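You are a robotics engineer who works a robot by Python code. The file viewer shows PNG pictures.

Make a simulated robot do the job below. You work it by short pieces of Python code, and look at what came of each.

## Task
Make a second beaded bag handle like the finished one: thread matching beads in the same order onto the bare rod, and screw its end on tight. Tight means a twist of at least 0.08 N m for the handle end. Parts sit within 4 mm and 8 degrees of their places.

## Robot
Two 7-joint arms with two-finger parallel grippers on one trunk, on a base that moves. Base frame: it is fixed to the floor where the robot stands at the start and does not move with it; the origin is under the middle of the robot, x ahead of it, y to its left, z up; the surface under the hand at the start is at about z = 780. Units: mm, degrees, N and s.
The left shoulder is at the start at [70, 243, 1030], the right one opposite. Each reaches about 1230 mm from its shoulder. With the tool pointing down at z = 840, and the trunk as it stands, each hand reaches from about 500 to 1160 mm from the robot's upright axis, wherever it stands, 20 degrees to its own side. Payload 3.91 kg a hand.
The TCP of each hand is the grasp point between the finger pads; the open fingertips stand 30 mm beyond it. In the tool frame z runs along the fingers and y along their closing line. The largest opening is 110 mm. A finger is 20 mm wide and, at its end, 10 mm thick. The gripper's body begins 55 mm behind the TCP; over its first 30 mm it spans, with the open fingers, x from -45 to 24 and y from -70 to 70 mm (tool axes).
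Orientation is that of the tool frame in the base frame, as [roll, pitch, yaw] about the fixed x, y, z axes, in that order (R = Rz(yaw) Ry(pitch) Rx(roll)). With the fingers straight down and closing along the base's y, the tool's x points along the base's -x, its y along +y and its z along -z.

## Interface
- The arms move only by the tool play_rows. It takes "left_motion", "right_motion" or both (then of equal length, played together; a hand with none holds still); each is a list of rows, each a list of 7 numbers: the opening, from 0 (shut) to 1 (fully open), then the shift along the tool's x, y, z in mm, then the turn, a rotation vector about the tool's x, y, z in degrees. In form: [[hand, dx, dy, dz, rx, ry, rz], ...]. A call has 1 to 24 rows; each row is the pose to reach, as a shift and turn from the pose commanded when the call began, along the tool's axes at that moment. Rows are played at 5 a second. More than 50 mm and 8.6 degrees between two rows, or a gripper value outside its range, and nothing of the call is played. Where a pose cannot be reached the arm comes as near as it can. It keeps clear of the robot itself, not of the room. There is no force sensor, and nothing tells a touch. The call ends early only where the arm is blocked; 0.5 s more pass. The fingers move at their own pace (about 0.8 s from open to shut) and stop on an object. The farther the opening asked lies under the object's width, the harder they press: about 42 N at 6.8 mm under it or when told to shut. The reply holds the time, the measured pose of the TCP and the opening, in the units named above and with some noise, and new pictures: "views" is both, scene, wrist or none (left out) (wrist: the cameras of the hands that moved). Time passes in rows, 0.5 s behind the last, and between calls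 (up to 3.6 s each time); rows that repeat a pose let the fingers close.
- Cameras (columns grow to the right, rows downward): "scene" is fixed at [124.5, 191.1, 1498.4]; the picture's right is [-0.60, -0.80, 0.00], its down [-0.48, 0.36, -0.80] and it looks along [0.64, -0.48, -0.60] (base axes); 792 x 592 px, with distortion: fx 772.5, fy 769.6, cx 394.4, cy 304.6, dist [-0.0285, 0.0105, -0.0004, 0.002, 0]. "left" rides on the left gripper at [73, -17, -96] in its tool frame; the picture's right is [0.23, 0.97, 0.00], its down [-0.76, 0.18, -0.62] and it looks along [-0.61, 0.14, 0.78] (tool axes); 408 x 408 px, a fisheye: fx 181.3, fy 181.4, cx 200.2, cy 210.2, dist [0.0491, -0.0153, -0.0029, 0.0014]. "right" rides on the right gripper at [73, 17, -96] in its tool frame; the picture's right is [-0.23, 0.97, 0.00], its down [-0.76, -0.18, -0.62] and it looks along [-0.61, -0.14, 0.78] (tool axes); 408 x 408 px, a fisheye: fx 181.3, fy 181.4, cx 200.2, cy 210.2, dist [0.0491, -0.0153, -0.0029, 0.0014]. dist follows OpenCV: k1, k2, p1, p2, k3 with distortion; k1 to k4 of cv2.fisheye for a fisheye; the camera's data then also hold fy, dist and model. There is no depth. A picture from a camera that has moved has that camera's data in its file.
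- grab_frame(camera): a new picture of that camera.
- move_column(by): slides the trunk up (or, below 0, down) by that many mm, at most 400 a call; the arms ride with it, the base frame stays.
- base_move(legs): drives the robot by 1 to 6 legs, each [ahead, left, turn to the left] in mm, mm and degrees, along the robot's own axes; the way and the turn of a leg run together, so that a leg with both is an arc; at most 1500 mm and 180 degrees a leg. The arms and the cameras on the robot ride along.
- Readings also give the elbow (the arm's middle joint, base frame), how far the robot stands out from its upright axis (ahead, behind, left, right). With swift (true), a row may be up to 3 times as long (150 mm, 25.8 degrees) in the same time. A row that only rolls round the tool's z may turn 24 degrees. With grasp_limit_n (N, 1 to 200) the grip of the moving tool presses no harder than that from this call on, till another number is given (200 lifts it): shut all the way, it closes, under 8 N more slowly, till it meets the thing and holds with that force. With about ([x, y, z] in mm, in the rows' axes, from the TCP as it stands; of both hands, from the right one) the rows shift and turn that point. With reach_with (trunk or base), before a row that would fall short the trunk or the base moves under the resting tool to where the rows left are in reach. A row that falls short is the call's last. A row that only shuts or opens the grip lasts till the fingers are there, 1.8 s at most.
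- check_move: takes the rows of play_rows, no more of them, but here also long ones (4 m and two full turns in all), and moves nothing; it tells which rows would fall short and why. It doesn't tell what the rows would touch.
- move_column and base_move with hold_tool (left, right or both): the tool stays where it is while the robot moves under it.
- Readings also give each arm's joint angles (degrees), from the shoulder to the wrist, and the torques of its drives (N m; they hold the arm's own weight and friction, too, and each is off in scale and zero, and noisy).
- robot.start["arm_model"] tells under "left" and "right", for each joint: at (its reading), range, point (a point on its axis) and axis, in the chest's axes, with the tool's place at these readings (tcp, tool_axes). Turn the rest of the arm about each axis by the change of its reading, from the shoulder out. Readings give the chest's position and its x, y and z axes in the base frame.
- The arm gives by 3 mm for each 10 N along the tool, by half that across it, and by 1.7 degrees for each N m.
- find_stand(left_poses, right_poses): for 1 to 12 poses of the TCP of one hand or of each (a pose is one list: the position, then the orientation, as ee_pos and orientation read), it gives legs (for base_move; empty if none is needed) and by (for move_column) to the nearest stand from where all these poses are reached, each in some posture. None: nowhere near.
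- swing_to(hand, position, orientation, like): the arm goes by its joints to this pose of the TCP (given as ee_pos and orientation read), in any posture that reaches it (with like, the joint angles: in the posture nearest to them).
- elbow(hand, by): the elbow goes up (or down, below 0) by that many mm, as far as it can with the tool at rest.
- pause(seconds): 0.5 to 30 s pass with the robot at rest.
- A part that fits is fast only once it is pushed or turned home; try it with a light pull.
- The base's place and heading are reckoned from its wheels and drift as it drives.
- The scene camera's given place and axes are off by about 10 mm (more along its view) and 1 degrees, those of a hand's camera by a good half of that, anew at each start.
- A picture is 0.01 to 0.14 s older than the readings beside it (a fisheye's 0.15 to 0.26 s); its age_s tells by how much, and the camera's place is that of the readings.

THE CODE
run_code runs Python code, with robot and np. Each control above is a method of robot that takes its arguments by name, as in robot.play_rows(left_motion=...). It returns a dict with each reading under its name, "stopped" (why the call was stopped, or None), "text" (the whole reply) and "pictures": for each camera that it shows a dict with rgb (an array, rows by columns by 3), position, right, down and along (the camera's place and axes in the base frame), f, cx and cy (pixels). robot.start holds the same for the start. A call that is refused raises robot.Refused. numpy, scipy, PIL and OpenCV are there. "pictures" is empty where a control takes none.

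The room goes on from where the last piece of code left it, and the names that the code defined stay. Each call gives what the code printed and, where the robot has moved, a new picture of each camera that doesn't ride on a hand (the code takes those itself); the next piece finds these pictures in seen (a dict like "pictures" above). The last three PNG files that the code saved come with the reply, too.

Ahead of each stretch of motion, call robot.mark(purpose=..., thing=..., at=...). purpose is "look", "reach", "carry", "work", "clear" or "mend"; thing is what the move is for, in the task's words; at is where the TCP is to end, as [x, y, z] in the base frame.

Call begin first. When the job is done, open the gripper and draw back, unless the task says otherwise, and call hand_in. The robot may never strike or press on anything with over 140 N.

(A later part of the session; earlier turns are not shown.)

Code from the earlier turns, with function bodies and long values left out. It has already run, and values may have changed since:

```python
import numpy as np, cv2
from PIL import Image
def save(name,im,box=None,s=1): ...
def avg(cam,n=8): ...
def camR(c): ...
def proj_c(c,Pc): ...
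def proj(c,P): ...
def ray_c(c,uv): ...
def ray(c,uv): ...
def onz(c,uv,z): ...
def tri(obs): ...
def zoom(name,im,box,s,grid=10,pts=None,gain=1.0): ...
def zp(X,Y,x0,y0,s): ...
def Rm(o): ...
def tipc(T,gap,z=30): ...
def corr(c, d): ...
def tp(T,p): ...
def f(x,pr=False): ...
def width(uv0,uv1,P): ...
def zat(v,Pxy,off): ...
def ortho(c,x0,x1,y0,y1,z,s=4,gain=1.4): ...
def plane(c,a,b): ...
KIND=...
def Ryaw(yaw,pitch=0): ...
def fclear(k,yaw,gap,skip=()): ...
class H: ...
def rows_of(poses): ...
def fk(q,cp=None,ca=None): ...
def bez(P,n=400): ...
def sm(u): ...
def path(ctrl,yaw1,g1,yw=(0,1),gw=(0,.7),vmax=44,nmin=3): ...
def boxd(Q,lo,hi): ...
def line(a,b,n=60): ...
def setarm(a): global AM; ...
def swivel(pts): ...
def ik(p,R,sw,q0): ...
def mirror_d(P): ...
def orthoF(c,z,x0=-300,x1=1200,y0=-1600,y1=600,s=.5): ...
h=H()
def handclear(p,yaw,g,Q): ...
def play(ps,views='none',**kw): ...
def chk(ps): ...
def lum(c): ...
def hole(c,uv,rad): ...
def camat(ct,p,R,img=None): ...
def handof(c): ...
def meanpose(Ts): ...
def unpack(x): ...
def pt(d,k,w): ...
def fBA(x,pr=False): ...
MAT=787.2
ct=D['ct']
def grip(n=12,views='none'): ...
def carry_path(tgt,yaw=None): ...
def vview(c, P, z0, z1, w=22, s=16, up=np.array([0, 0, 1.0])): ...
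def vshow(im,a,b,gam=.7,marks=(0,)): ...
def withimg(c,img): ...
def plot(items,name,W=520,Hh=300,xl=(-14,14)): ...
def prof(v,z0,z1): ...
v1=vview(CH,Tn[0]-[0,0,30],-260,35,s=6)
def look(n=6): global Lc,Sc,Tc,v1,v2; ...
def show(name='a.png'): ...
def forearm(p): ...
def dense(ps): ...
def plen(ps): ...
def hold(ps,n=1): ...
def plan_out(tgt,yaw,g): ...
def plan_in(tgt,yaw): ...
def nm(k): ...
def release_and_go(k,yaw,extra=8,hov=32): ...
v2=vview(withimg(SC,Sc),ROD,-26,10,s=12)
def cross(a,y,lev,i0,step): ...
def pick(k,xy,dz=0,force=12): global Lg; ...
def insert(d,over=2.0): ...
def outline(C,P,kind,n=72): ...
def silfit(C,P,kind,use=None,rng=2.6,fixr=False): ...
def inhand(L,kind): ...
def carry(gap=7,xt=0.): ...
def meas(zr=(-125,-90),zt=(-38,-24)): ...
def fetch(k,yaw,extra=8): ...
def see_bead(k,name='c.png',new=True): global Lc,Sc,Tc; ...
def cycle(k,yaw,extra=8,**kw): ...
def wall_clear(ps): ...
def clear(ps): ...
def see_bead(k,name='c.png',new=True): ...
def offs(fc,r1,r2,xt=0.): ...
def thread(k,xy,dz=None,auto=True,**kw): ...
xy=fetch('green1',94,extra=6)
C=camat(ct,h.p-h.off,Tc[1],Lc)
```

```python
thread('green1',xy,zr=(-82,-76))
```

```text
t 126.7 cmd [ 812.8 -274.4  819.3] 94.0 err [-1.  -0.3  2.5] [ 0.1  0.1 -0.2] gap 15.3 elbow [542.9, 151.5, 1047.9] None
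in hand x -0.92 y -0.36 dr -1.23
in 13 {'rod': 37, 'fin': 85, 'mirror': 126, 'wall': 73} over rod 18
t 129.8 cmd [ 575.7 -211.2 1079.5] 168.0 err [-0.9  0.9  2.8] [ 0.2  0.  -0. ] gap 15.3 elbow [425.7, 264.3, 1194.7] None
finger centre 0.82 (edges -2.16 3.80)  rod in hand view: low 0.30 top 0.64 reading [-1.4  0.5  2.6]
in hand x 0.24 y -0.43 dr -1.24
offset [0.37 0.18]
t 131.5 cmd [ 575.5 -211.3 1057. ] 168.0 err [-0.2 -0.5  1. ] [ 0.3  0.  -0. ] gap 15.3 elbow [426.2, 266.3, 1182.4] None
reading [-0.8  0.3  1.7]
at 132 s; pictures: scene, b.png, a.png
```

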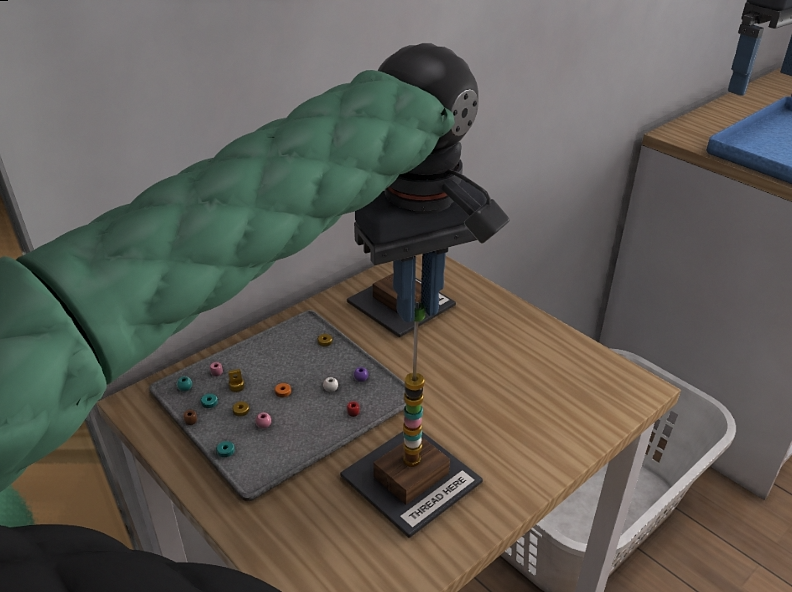

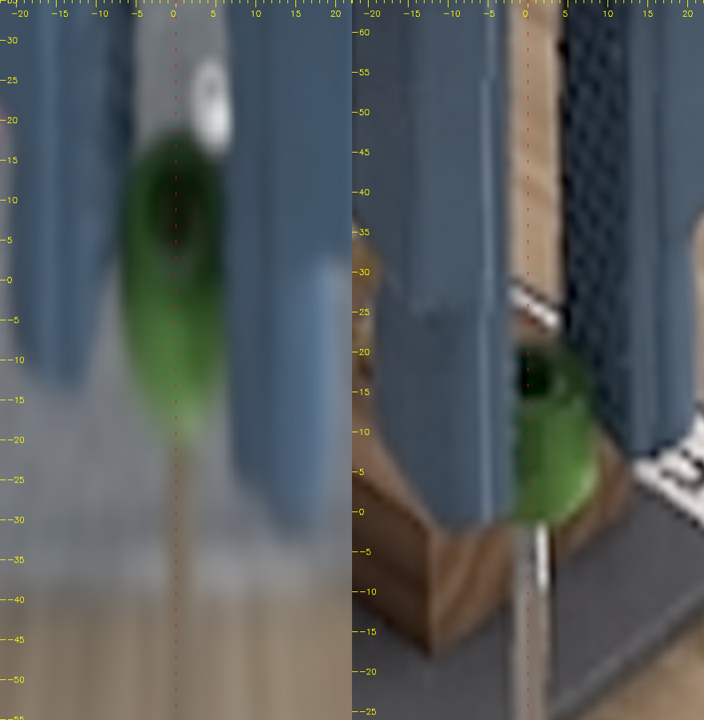

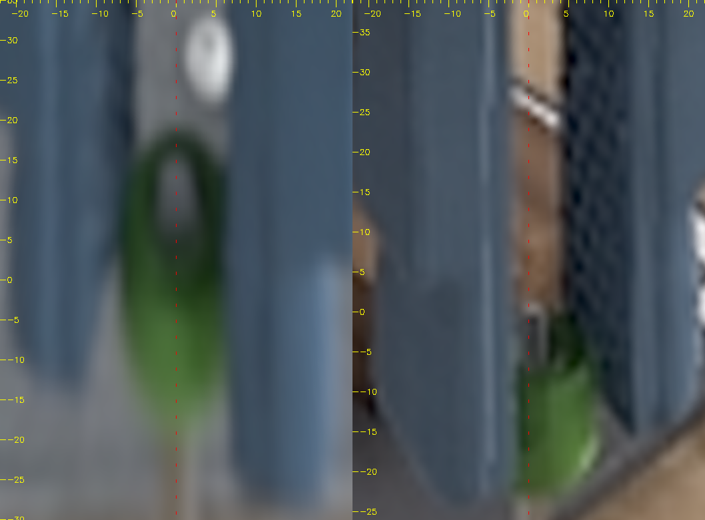

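```python
cycle('teal4',94,zr=(-82,-76))
```

```text
t 132.1 cmd [ 575.5 -211.3 1057. ] 168.0 err [ 0.2 -0.9  0.9] [ 0.2  0.1 -0. ] gap 25.1 elbow [426.2, 266.3, 1182.4] None
out 12 {'rod': 23, 'fin': 263, 'mirror': 59, 'wall': 119} over rod 9
t 135.4 cmd [742.8 -54.5 846.1] 94.0 err [-1.6  0.7  2.3] [ 0.4  0.1 -0.2] gap 28.2 elbow [396.5, 317.8, 1054.1] None
teal4 shift by hole [ 0.6 -1. ] by outline [ 0.8 -1.1] dr -0.53 reading err [-0.3  1.5 -0.8]
t 137.5 cmd [743.5 -55.4 815.2] 94.0 err [-3.5 -0.1  2.5] [ 0.2 -0.1 -0.1] gap 20.1 elbow [400.0, 316.4, 1041.2] None
in hand x 2.38 y -0.57 dr -0.81
in 13 {'rod': 28, 'fin': 275, 'mirror': 58, 'wall': 123} over rod 18
t 141.2 cmd [ 578.3 -211.8 1075.7] 168.0 err [-0.7 -1.   3.4] [-0.2  0.2 -0.1] gap 20.1 elbow [429.6, 261.8, 1194.7] None
finger centre -0.10 (edges -5.29 5.09)  rod in hand view: low 4.98 top -1.68 reading [-0.8 -0.5  3.4]
in hand x 2.46 y -0.74 dr -1.06
offset [ 1.84 -1.43]
NOT inserted
at 141 s; pictures: scene, c.png, a.png, b.png
```

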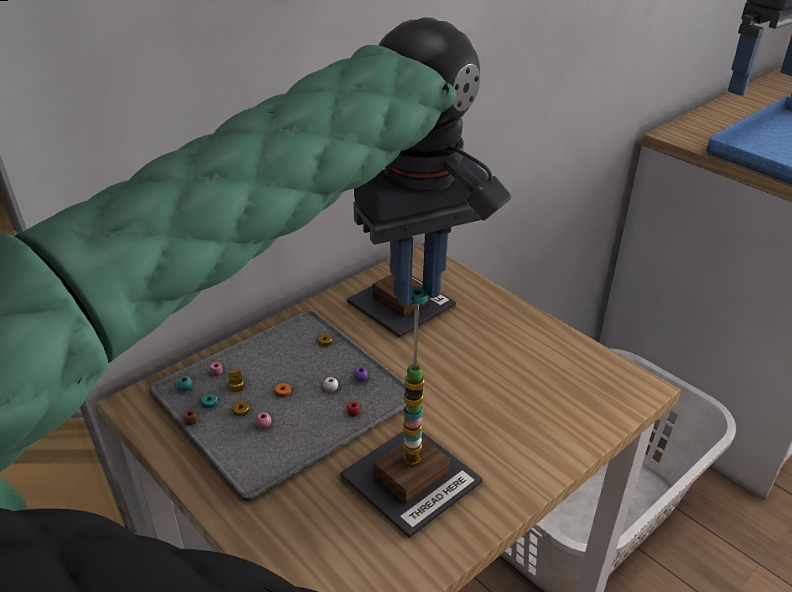

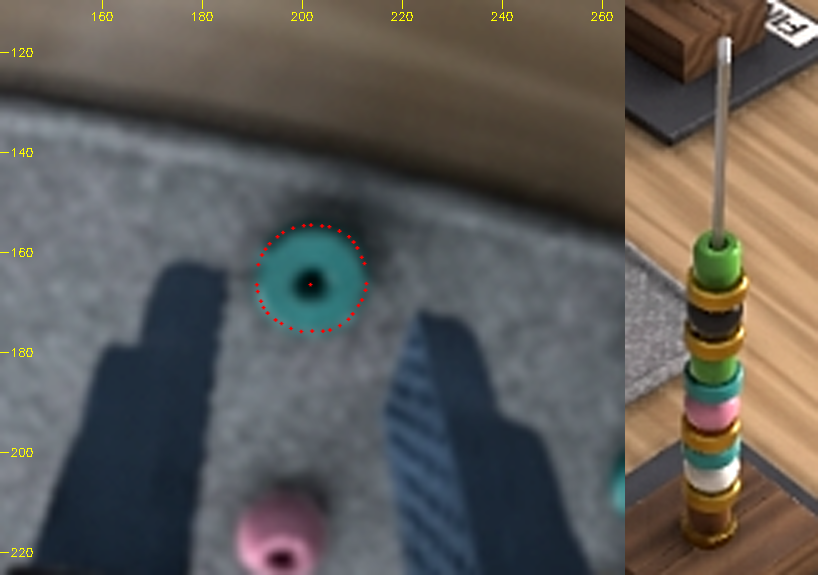

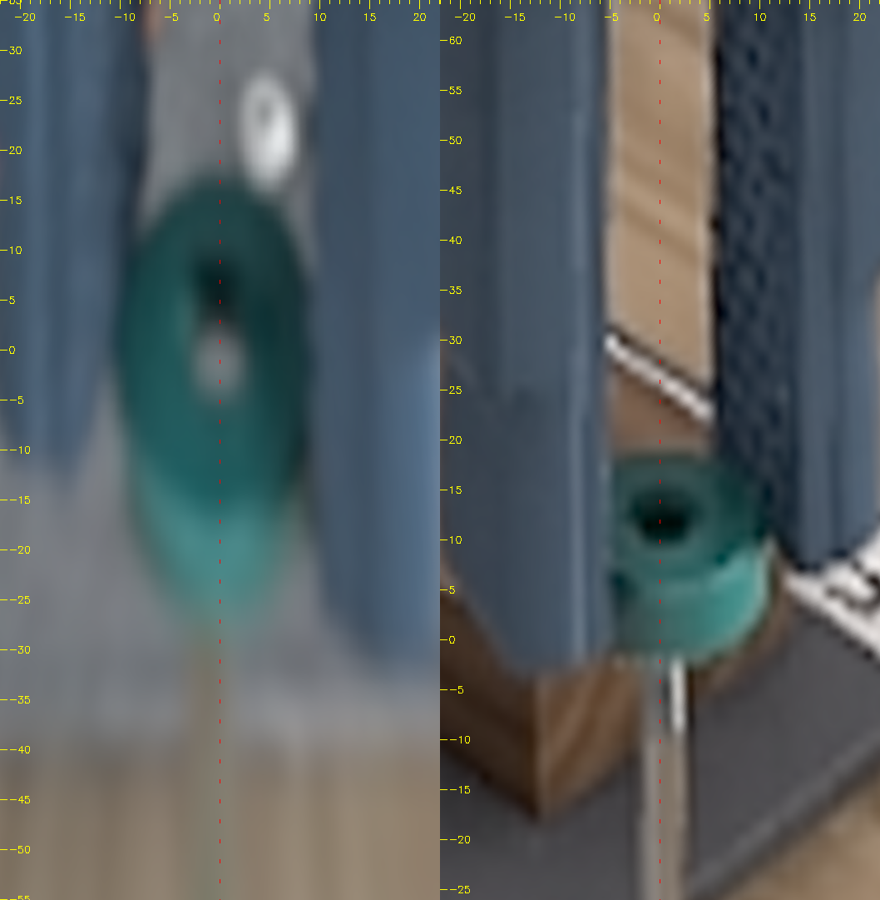

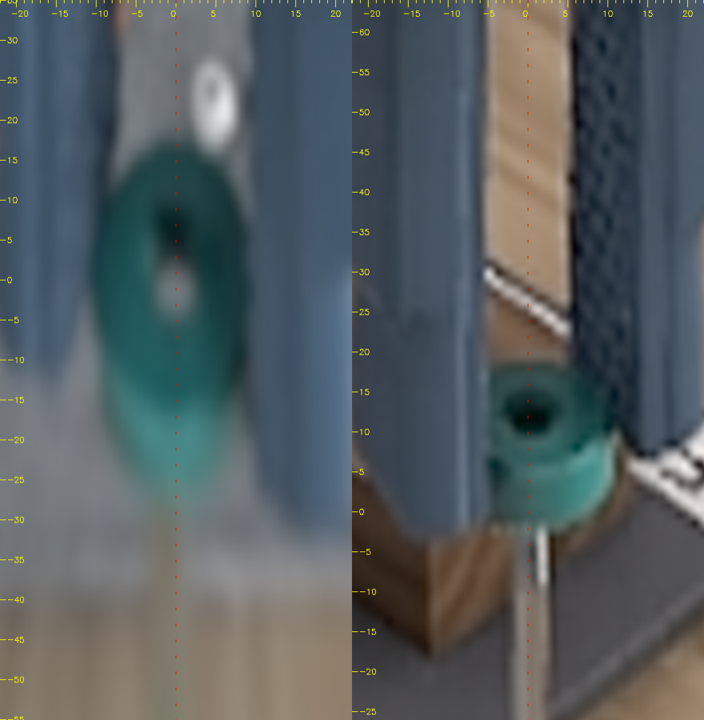

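```python
insert((.75,-.55),over=1.5)
```

```text
t 142.8 cmd [ 577.5 -211.2 1059.2] 168.0 err [-0.8 -1.7  2. ] [-0.2  0.2 -0.1] gap 20.1 elbow [428.3, 263.7, 1184.1] None
reading [-1.3 -1.2  1.9]
at 143 s; pictures: scene, a.png
```

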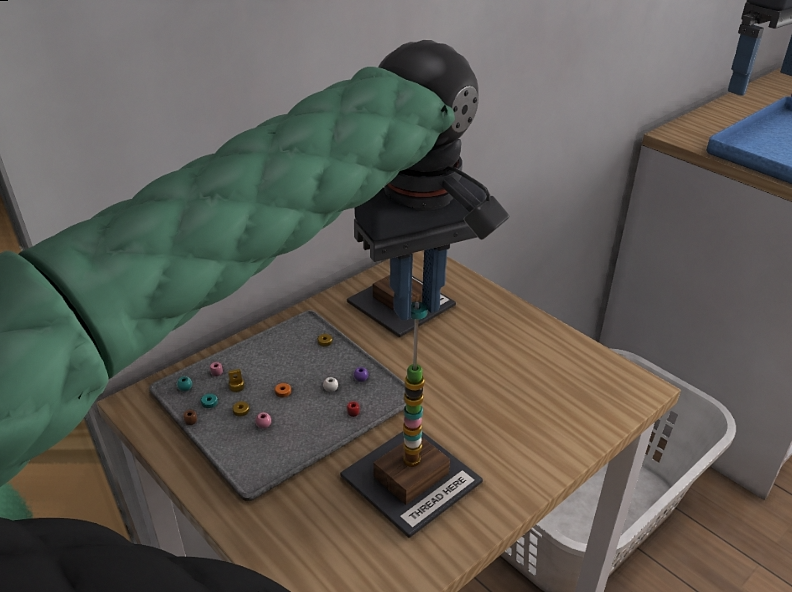

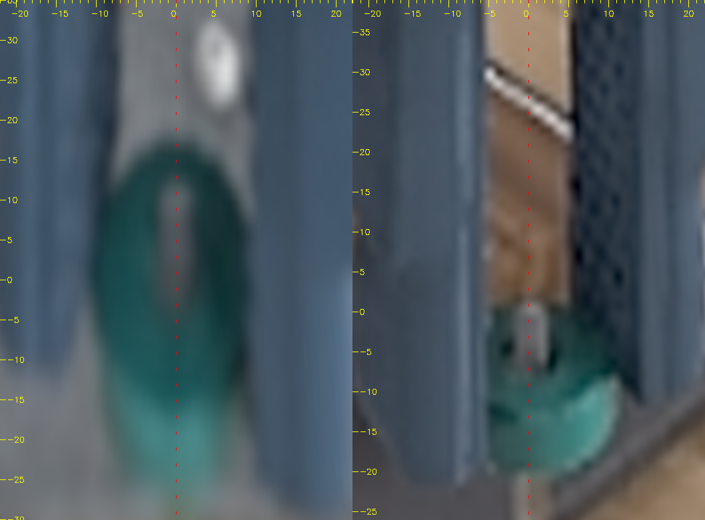

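```python
def offs(fc,r1,r2,xt=0.):
    l1,l2=v1[3][:2],v2[3][:2]
    return np.linalg.solve(np.array([l1,l2]),[.3-r2,fc-.85])+xt*h.R[:2,0]
cycle('pink2',168,zt=(-36,-27))
```

```text
t 143.6 cmd [ 577.5 -211.2 1059.2] 168.0 err [-0.2  0.5  2.5] [-0.2  0.3 -0.1] gap 29.2 elbow [427.8, 264.7, 1184.8] None
out 12 {'rod': 22, 'fin': 218, 'mirror': 110, 'wall': 124} over rod 11
t 146.9 cmd [ 754.7 -113.7  846.1] 168.0 err [-2.1 -1.2  2.1] [-0.2  0.2 -0.1] gap 28.7 elbow [442.3, 281.8, 1077.7] None
pink2 shift by hole [-0.5 -1.1] by outline [-0.4 -0.9] dr -0.02 reading err [-0.9  0.6 -0.5]
t 148.7 cmd [ 754.1 -114.7  816.8] 168.0 err [-1.5  0.3  2.5] [-0.3  0.3 -0.1] gap 18.9 elbow [442.2, 278.5, 1063.5] None
in hand x -0.34 y -0.84 dr -0.56
in 12 {'rod': 28, 'fin': 218, 'mirror': 109, 'wall': 125} over rod 17
t 151.6 cmd [ 576.1 -211.3 1077.5] 168.0 err [-2.2 -0.9  2.5] [-0.3  0.3 -0.1] gap 18.9 elbow [424.6, 260.9, 1198.0] None
finger centre 1.02 (edges -3.60 5.65)  rod in hand view: low -7.92 top 0.37 reading [-1.9 -0.4  2.8]
in hand x -0.36 y -0.30 dr -0.97
offset [-0.07  0.  ]
t 153.5 cmd [ 576.2 -211.3 1053. ] 168.0 err [-3.1 -0.8  2.8] [-0.3  0.3 -0.1] gap 18.9 elbow [426.0, 267.1, 1183.8] None
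reading [-2.2 -0.5  2.5]
at 154 s; pictures: scene, c.png, b.png, a.png
```

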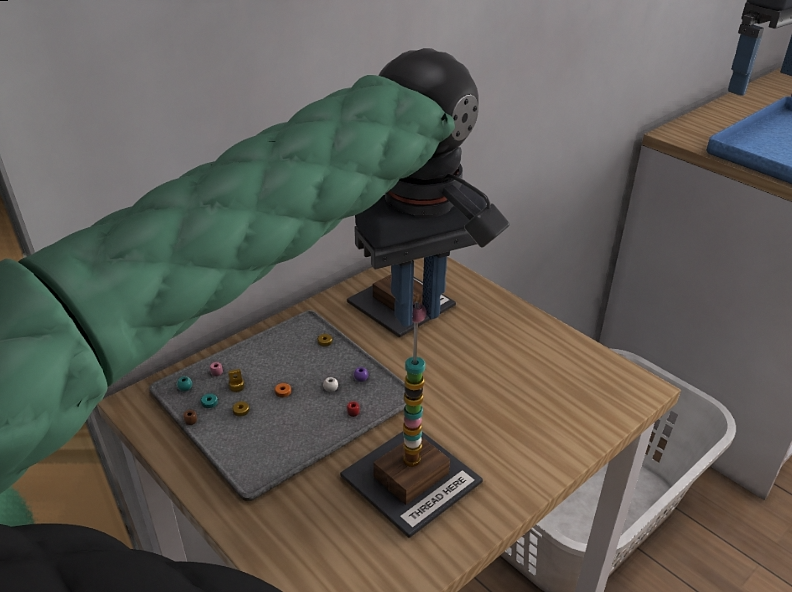

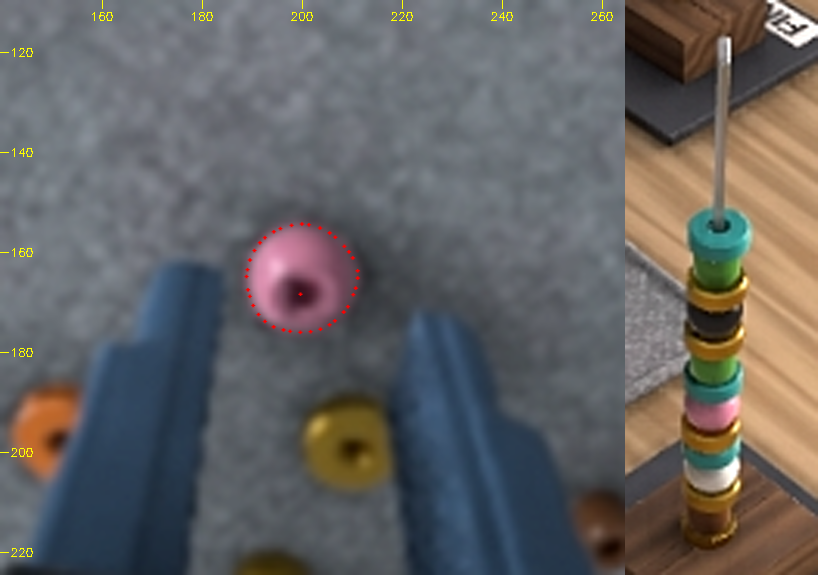

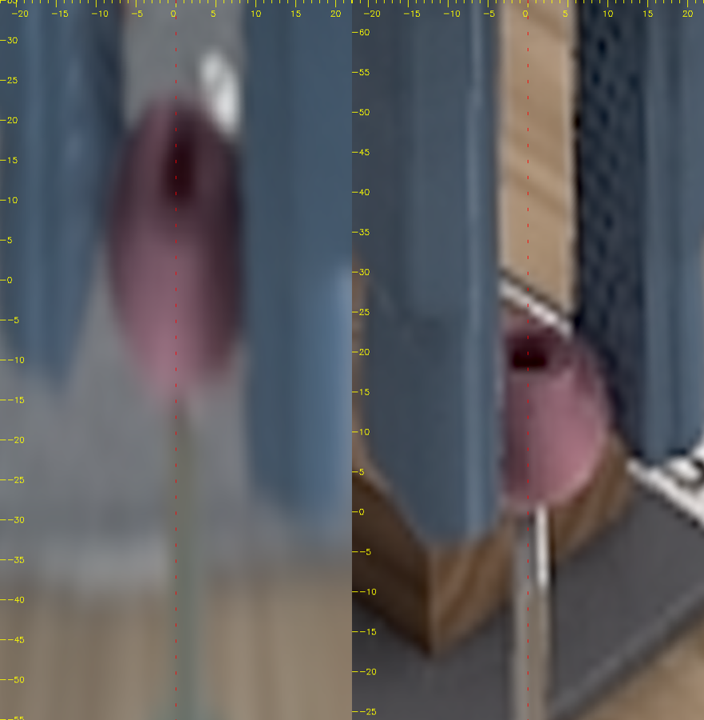

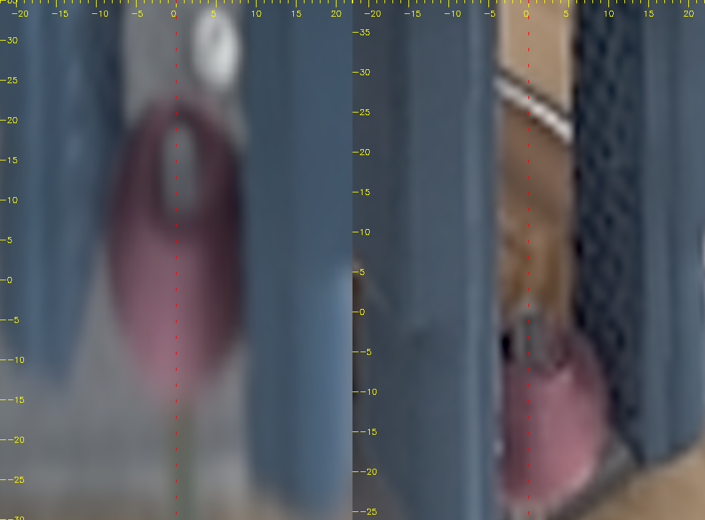

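```python
cycle('gold4',172,zt=(-36,-27))
```

```text
t 154.1 cmd [ 576.2 -211.3 1053. ] 168.0 err [-2.7 -1.3  2.6] [-0.3  0.3 -0.2] gap 28.0 elbow [431.5, 265.4, 1182.0] None
out 12 {'rod': 26, 'fin': 213, 'mirror': 81, 'wall': 88} over rod 9
t 157.7 cmd [ 793.4 -102.2  846.1] 172.0 err [-1.8  1.   2.9] [-0.2 -0.   0.1] gap 28.0 elbow [448.8, 271.2, 1075.2] None
gold4 shift by hole [ 0.3 -1.5] by outline [ 0.8 -1.2] dr -0.58 reading err [-0.   1.7 -0.4]
t 159.7 cmd [ 793.9 -103.5  815. ] 172.0 err [-1.  -0.1  2.7] [-0.4  0.3  0. ] gap 20.0 elbow [454.8, 268.7, 1067.4] None
in hand x 0.77 y -0.19 dr -0.77
in 13 {'rod': 31, 'fin': 211, 'mirror': 80, 'wall': 88} over rod 18
t 162.8 cmd [ 577.  -211.5 1075.7] 168.0 err [-1.8 -1.7  3.3] [ 0.   0.2 -0.2] gap 20.0 elbow [426.7, 262.4, 1192.2] None
finger centre 0.47 (edges -4.76 5.71)  rod in hand view: low 1.66 top 0.05 reading [-1.  -1.5  3.1]
in hand x 1.16 y -0.34 dr -1.02
offset [ 0.26 -0.09]
t 164.4 cmd [ 576.9 -211.5 1059.2] 168.0 err [-1.  -2.2  1.8] [ 0.   0.2 -0.2] gap 20.0 elbow [428.0, 266.4, 1186.7] None
reading [-1.2 -1.4  3.1]
at 164 s; pictures: scene, c.png, b.png, a.png
```

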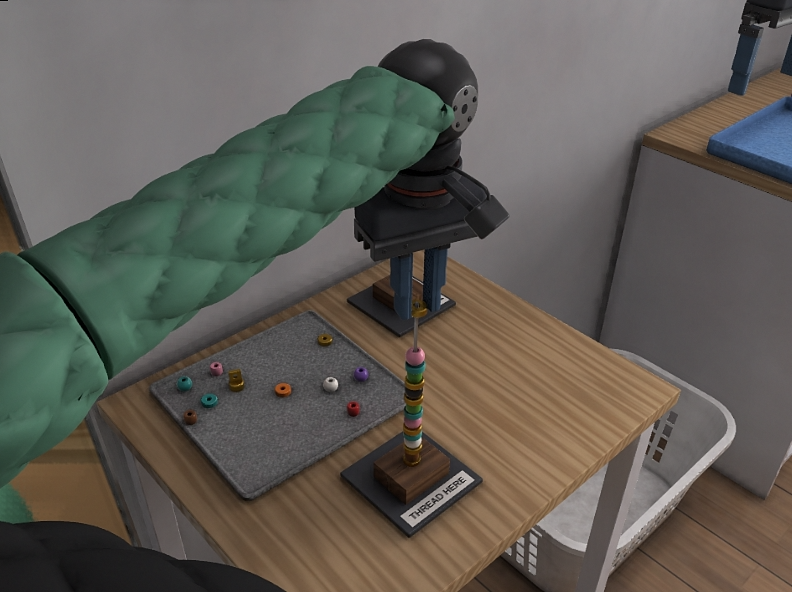

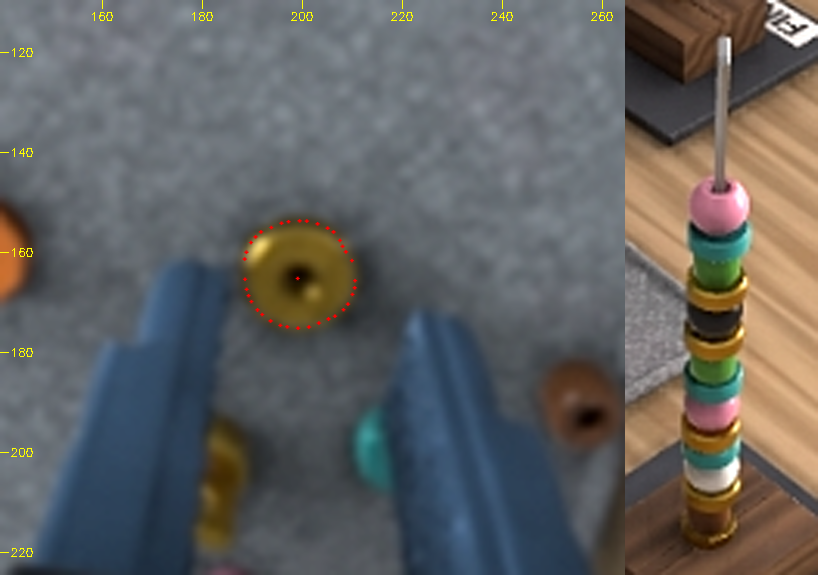

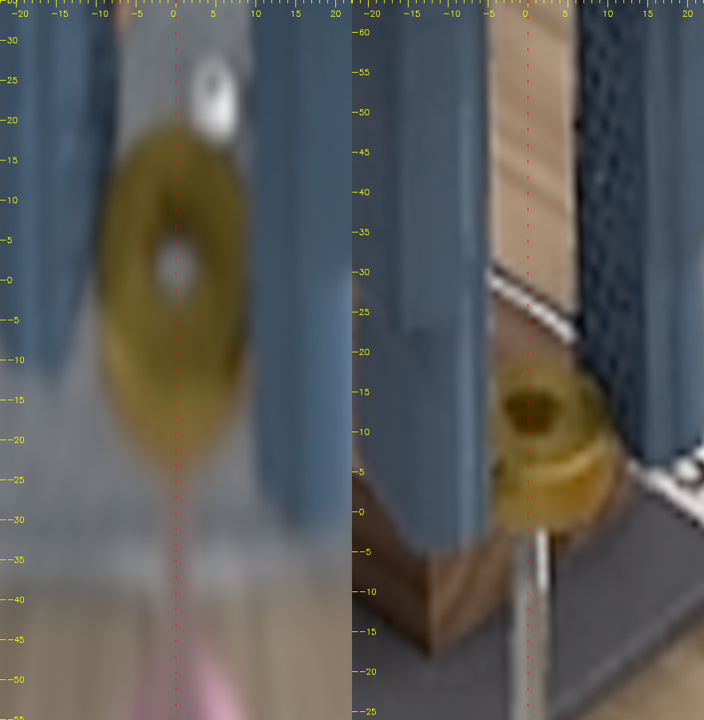

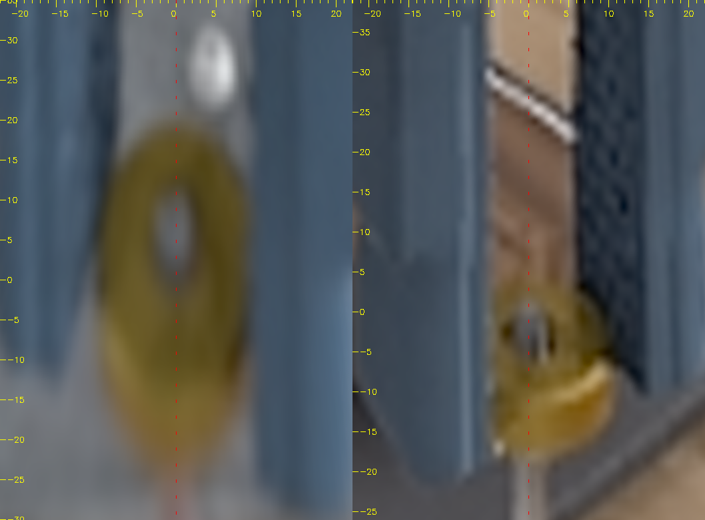

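```python
cycle('teal2',152,zt=(-32,-25),auto=False)
```

```text
t 165.0 cmd [ 576.9 -211.5 1059.2] 168.0 err [-1.5 -2.1  1.7] [ 0.   0.3 -0.2] gap 29.2 elbow [428.0, 266.4, 1186.7] None
out 13 {'rod': 29, 'fin': 218, 'mirror': 48, 'wall': 32} over rod 11
t 168.1 cmd [830.9 -76.4 846.1] 152.0 err [-4.   0.1  3.5] [-0.3  0.3  0. ] gap 29.2 elbow [453.8, 264.8, 1068.3] None
teal2 shift by hole [-0.9  0.9] by outline [-0.5  1.1] dr -0.60 reading err [-1.5  0.8  0.2]
t 170.1 cmd [830.3 -75.4 814.8] 152.0 err [-0.9 -0.1  3.2] [ 0.1  0.1 -0. ] gap 20.1 elbow [456.7, 266.0, 1050.9] None
in hand x -0.98 y -0.61 dr -0.75
in 14 {'rod': 31, 'fin': 220, 'mirror': 46, 'wall': 33} over rod 17
t 173.4 cmd [ 575.6 -211.2 1075.7] 168.0 err [-1.1 -3.   3. ] [-0.1  0.4  0. ] gap 20.1 elbow [428.7, 258.6, 1195.3] None
finger centre 1.60 (edges -3.57 6.76)  rod in hand view: low 7.69 top -0.39 reading [-0.4 -3.3  3. ]
in hand x -0.50 y -0.32 dr -0.95
offset [ 0.44 -0.86]
NOT inserted
at 173 s; pictures: scene, c.png, a.png, b.png
```

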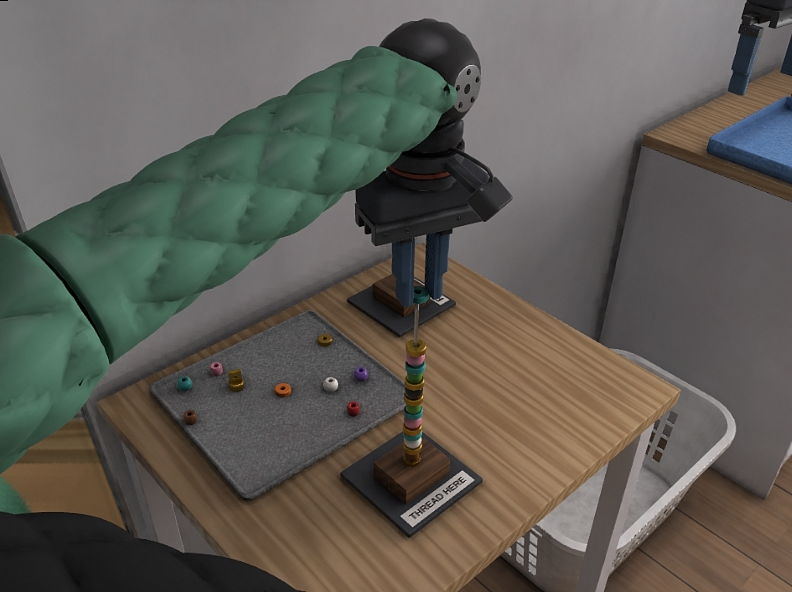

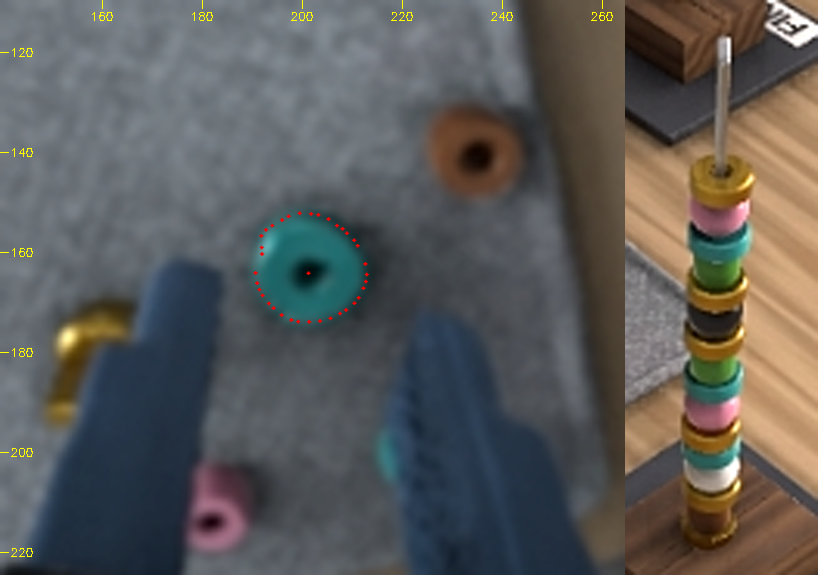

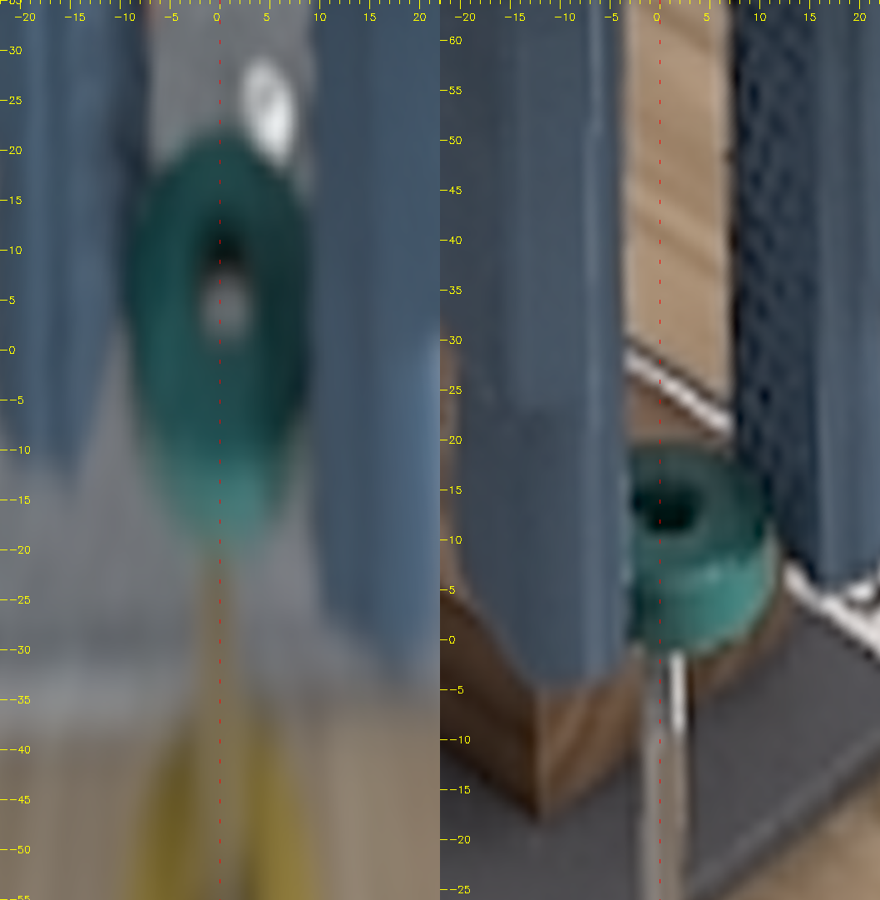

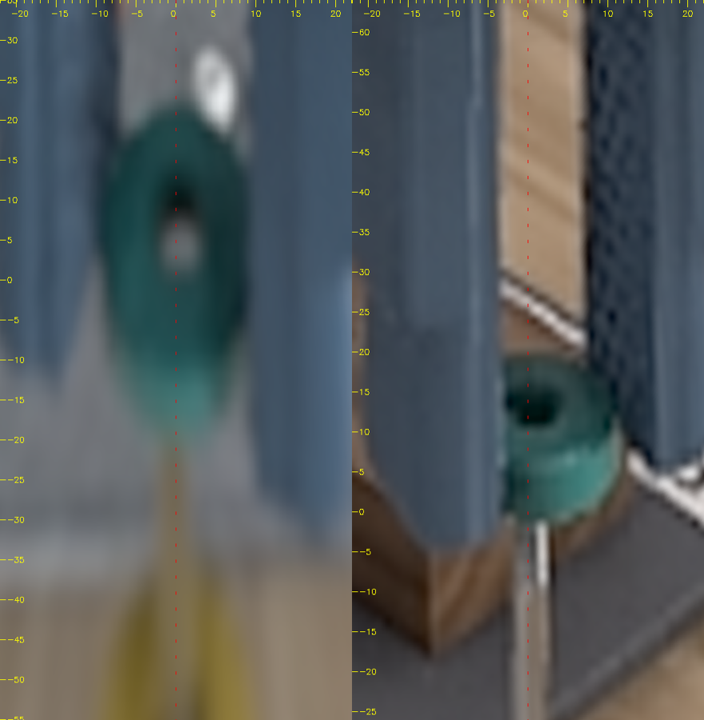

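```python
insert((.15,-.5),over=1.5)
```

```text
t 174.9 cmd [ 575.5 -210.7 1059.2] 168.0 err [-1.7 -0.9  3.6] [0.  0.4 0. ] gap 20.1 elbow [426.9, 266.4, 1184.9] None
reading [-0.9 -1.   3.2]
at 175 s; pictures: scene, a.png
```

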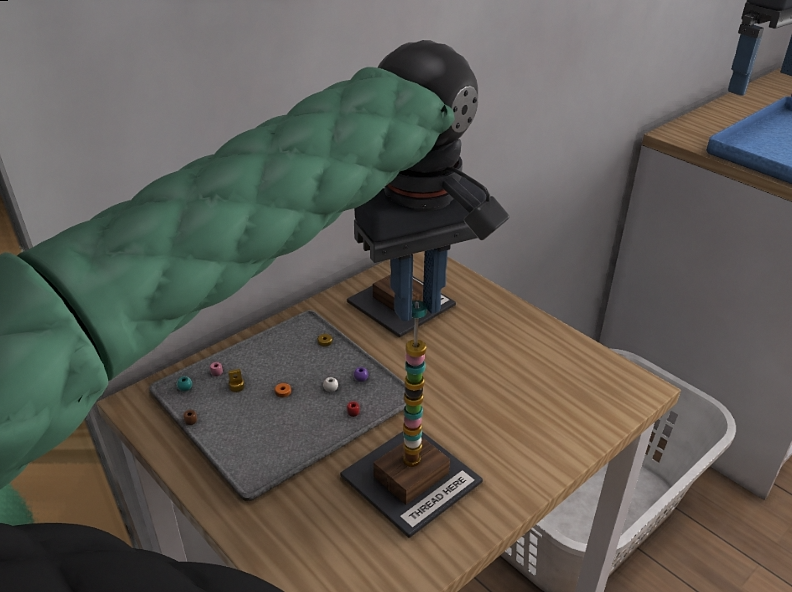

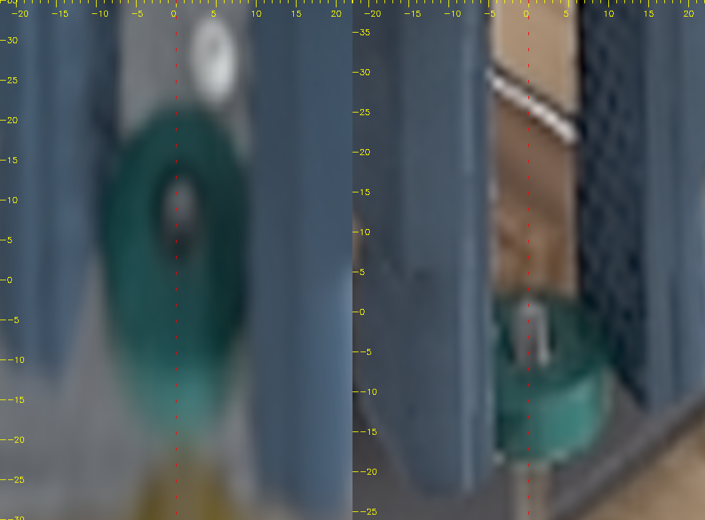

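```python
cycle('white1',168,zt=(-26,-20),auto=False)
```

```text
t 175.5 cmd [ 575.5 -210.7 1059.2] 168.0 err [-1.5 -1.1  3.5] [0.1 0.  0.1] gap 29.1 elbow [426.3, 263.7, 1184.7] None
out 11 {'rod': 22, 'fin': 125, 'mirror': 138, 'wall': 127} over rod 12
t 178.1 cmd [ 760.3 -217.5  846.1] 168.0 err [-1.3  0.8  2.7] [-0.   0.2  0.2] gap 27.4 elbow [498.4, 217.5, 1085.5] None
white1 shift by hole [-0.5 -2.3] by outline [-0.3 -1.7] dr -0.03 reading err [-0.   2.  -1.2]
t 180.1 cmd [ 759.6 -219.4  817.1] 168.0 err [-2.9  0.   2.5] [ 0.   0.2 -0.3] gap 19.2 elbow [501.4, 212.3, 1072.4] None
in hand x -0.01 y -0.45 dr 0.16
in 12 {'rod': 22, 'fin': 124, 'mirror': 137, 'wall': 128} over rod 17
t 183.0 cmd [ 576.4 -211.4 1077.5] 168.0 err [-2.3  0.1  4. ] [ 0.   0.2 -0.2] gap 19.2 elbow [424.2, 263.1, 1196.5] None
code31:13: RuntimeWarning: invalid value encountered in scalar divide
  base=np.interp(a1,[-W,W],[y[abs(a1+W)<.7].mean(),y[abs(a1-W)<.7].mean()]); y=(y-base)*(abs(a1)<W); w=np.clip(y-.3*y.max(),0,None); return (w*a1).sum()/w.sum()
finger centre 0.31 (edges -4.28 4.91)  rod in hand view: low nan top -0.31 reading [-1.8 -0.2  3.7]
in hand x 0.96 y -0.56 dr -0.96
offset [ 1.51 -0.55]
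NOT inserted
at 183 s; pictures: scene, c.png, a.png, b.png
```

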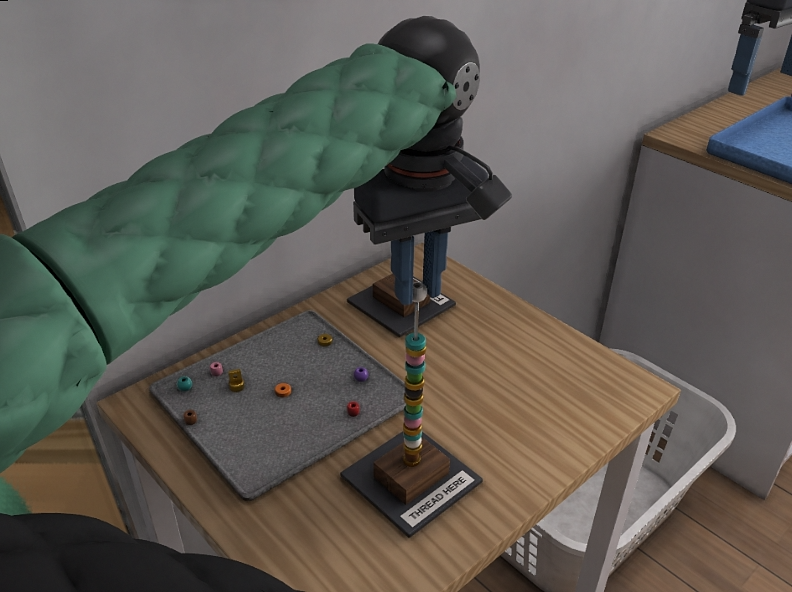

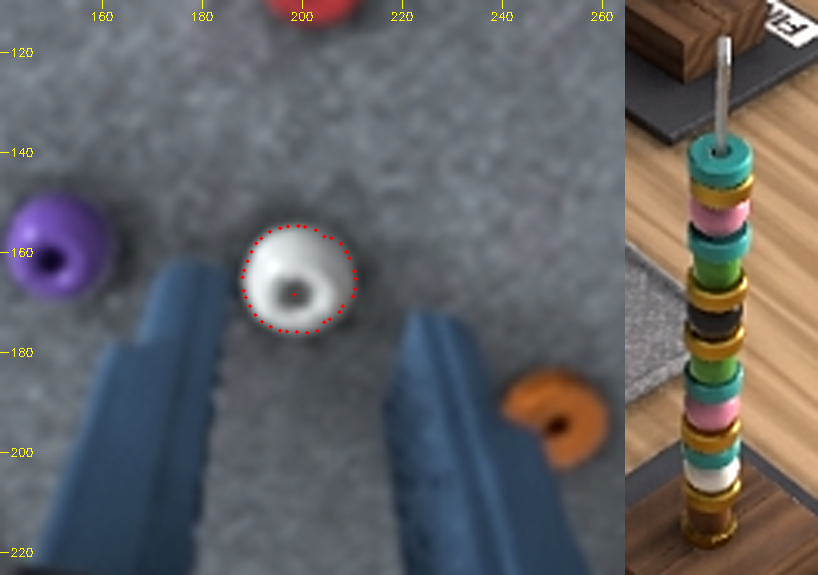

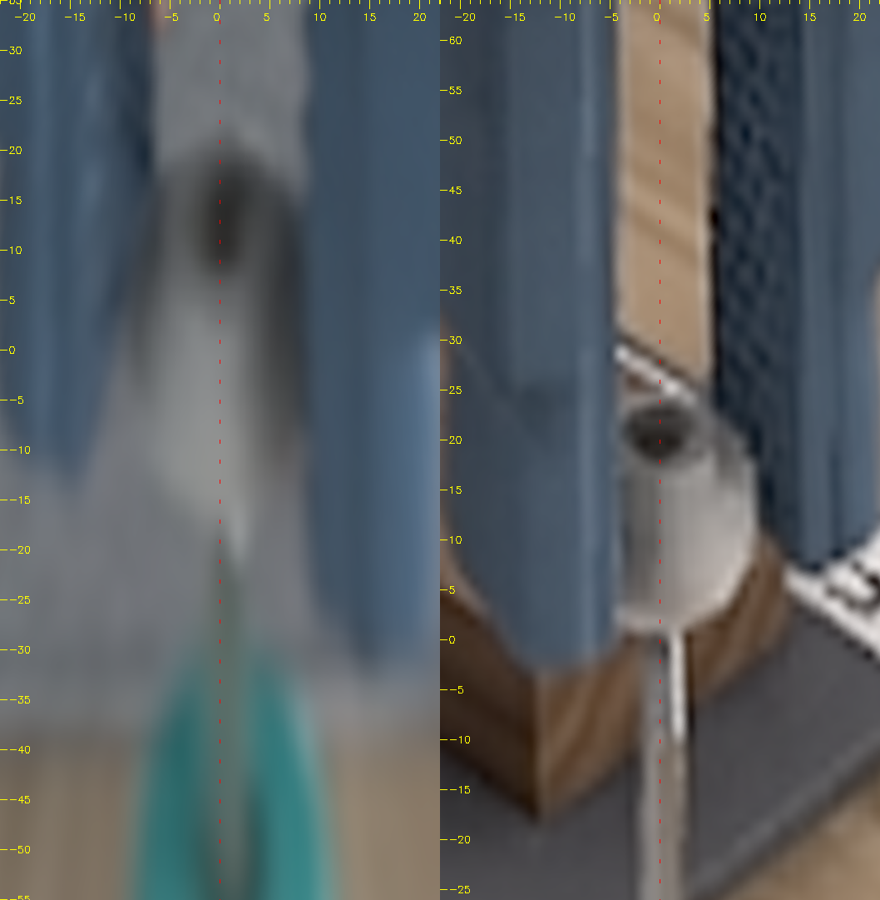

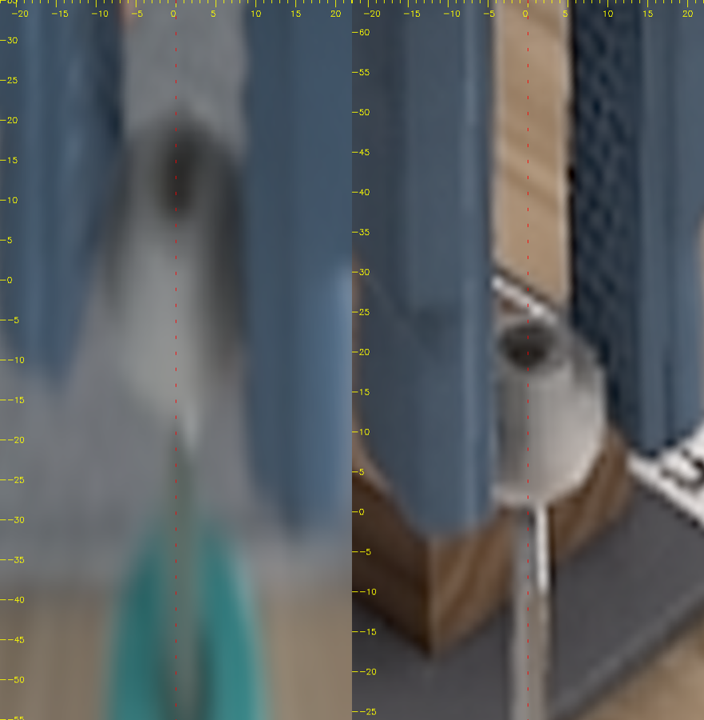

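```python
insert((0,.35),over=1.5)
```

```text
t 184.9 cmd [ 576.4 -211.7 1053. ] 168.0 err [ 0.  -0.8  4.3] [ 0.   0.2 -0.3] gap 19.2 elbow [429.9, 267.5, 1180.6] None
reading [-0.4 -0.7  3.9]
at 185 s; pictures: scene, a.png
```

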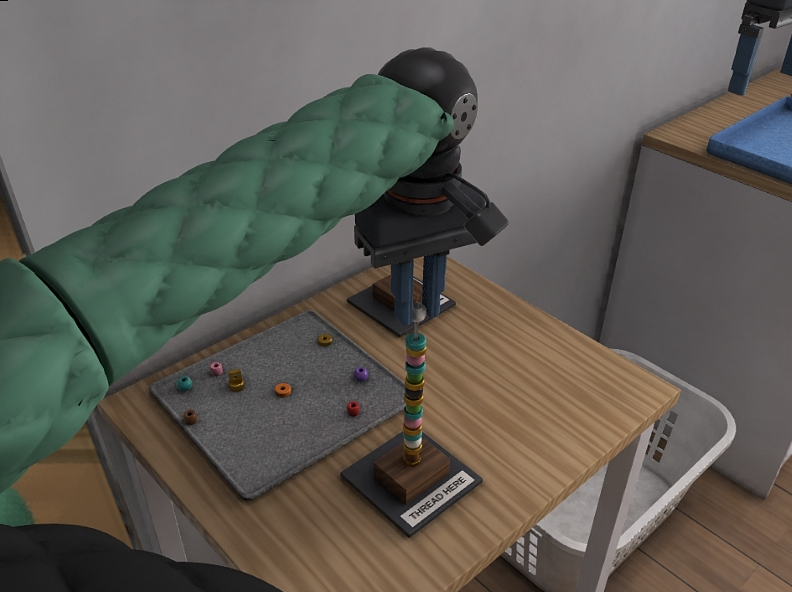

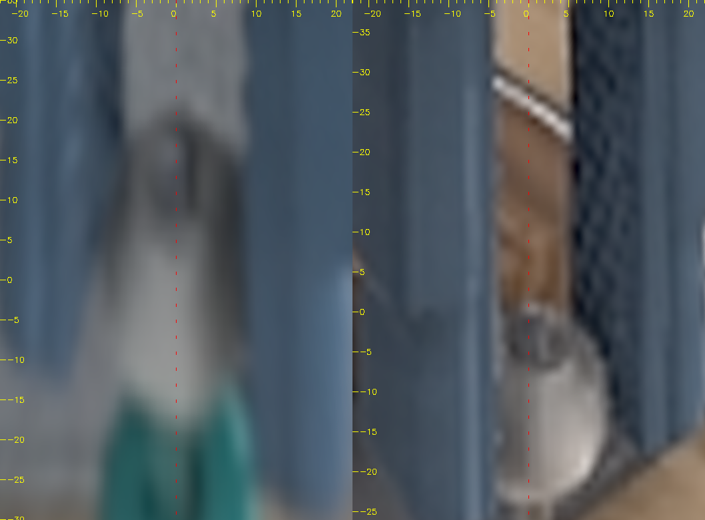

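```python
import warnings; warnings.simplefilter('ignore')
cycle('gold1',105,zt=(-30,-24),auto=False)
```

```text
t 185.5 cmd [ 576.4 -211.7 1053. ] 168.0 err [ 0.4 -1.3  4.2] [-0.   0.4  0.1] gap 28.0 elbow [428.2, 264.6, 1180.6] None
out 13 {'rod': 36, 'fin': 88, 'mirror': 115, 'wall': 32} over rod 8
t 188.5 cmd [ 846.6 -264.2  846.1] 105.0 err [-1.6 -0.6  1.7] [ 0.1  0.2 -0.2] gap 28.0 elbow [547.2, 145.9, 1064.2] None
gold1 shift by hole [ 1.1 -1.1] by outline [ 1.6 -1.3] dr -0.60 reading err [-0.7  0.4 -1.2]
t 190.5 cmd [ 847.9 -265.1  815.3] 105.0 err [-2.5  0.5  1.9] [ 0.   0.2 -0.2] gap 20.3 elbow [548.9, 143.2, 1045.5] None
in hand x -0.79 y -0.58 dr -0.49
in 13 {'rod': 40, 'fin': 87, 'mirror': 113, 'wall': 31} over rod 18
t 193.6 cmd [ 575.8 -211.3 1075.7] 168.0 err [-0.8 -0.5  4.5] [-0.1  0.3 -0.2] gap 20.3 elbow [426.8, 262.3, 1191.8] None
finger centre 0.84 (edges -4.41 6.09)  rod in hand view: low 7.86 top -0.89 reading [-0.7 -0.7  3.6]
in hand x -0.61 y -0.25 dr -1.12
offset [ 2.01 -1.26]
NOT inserted
at 194 s; pictures: scene, c.png, a.png, b.png
```

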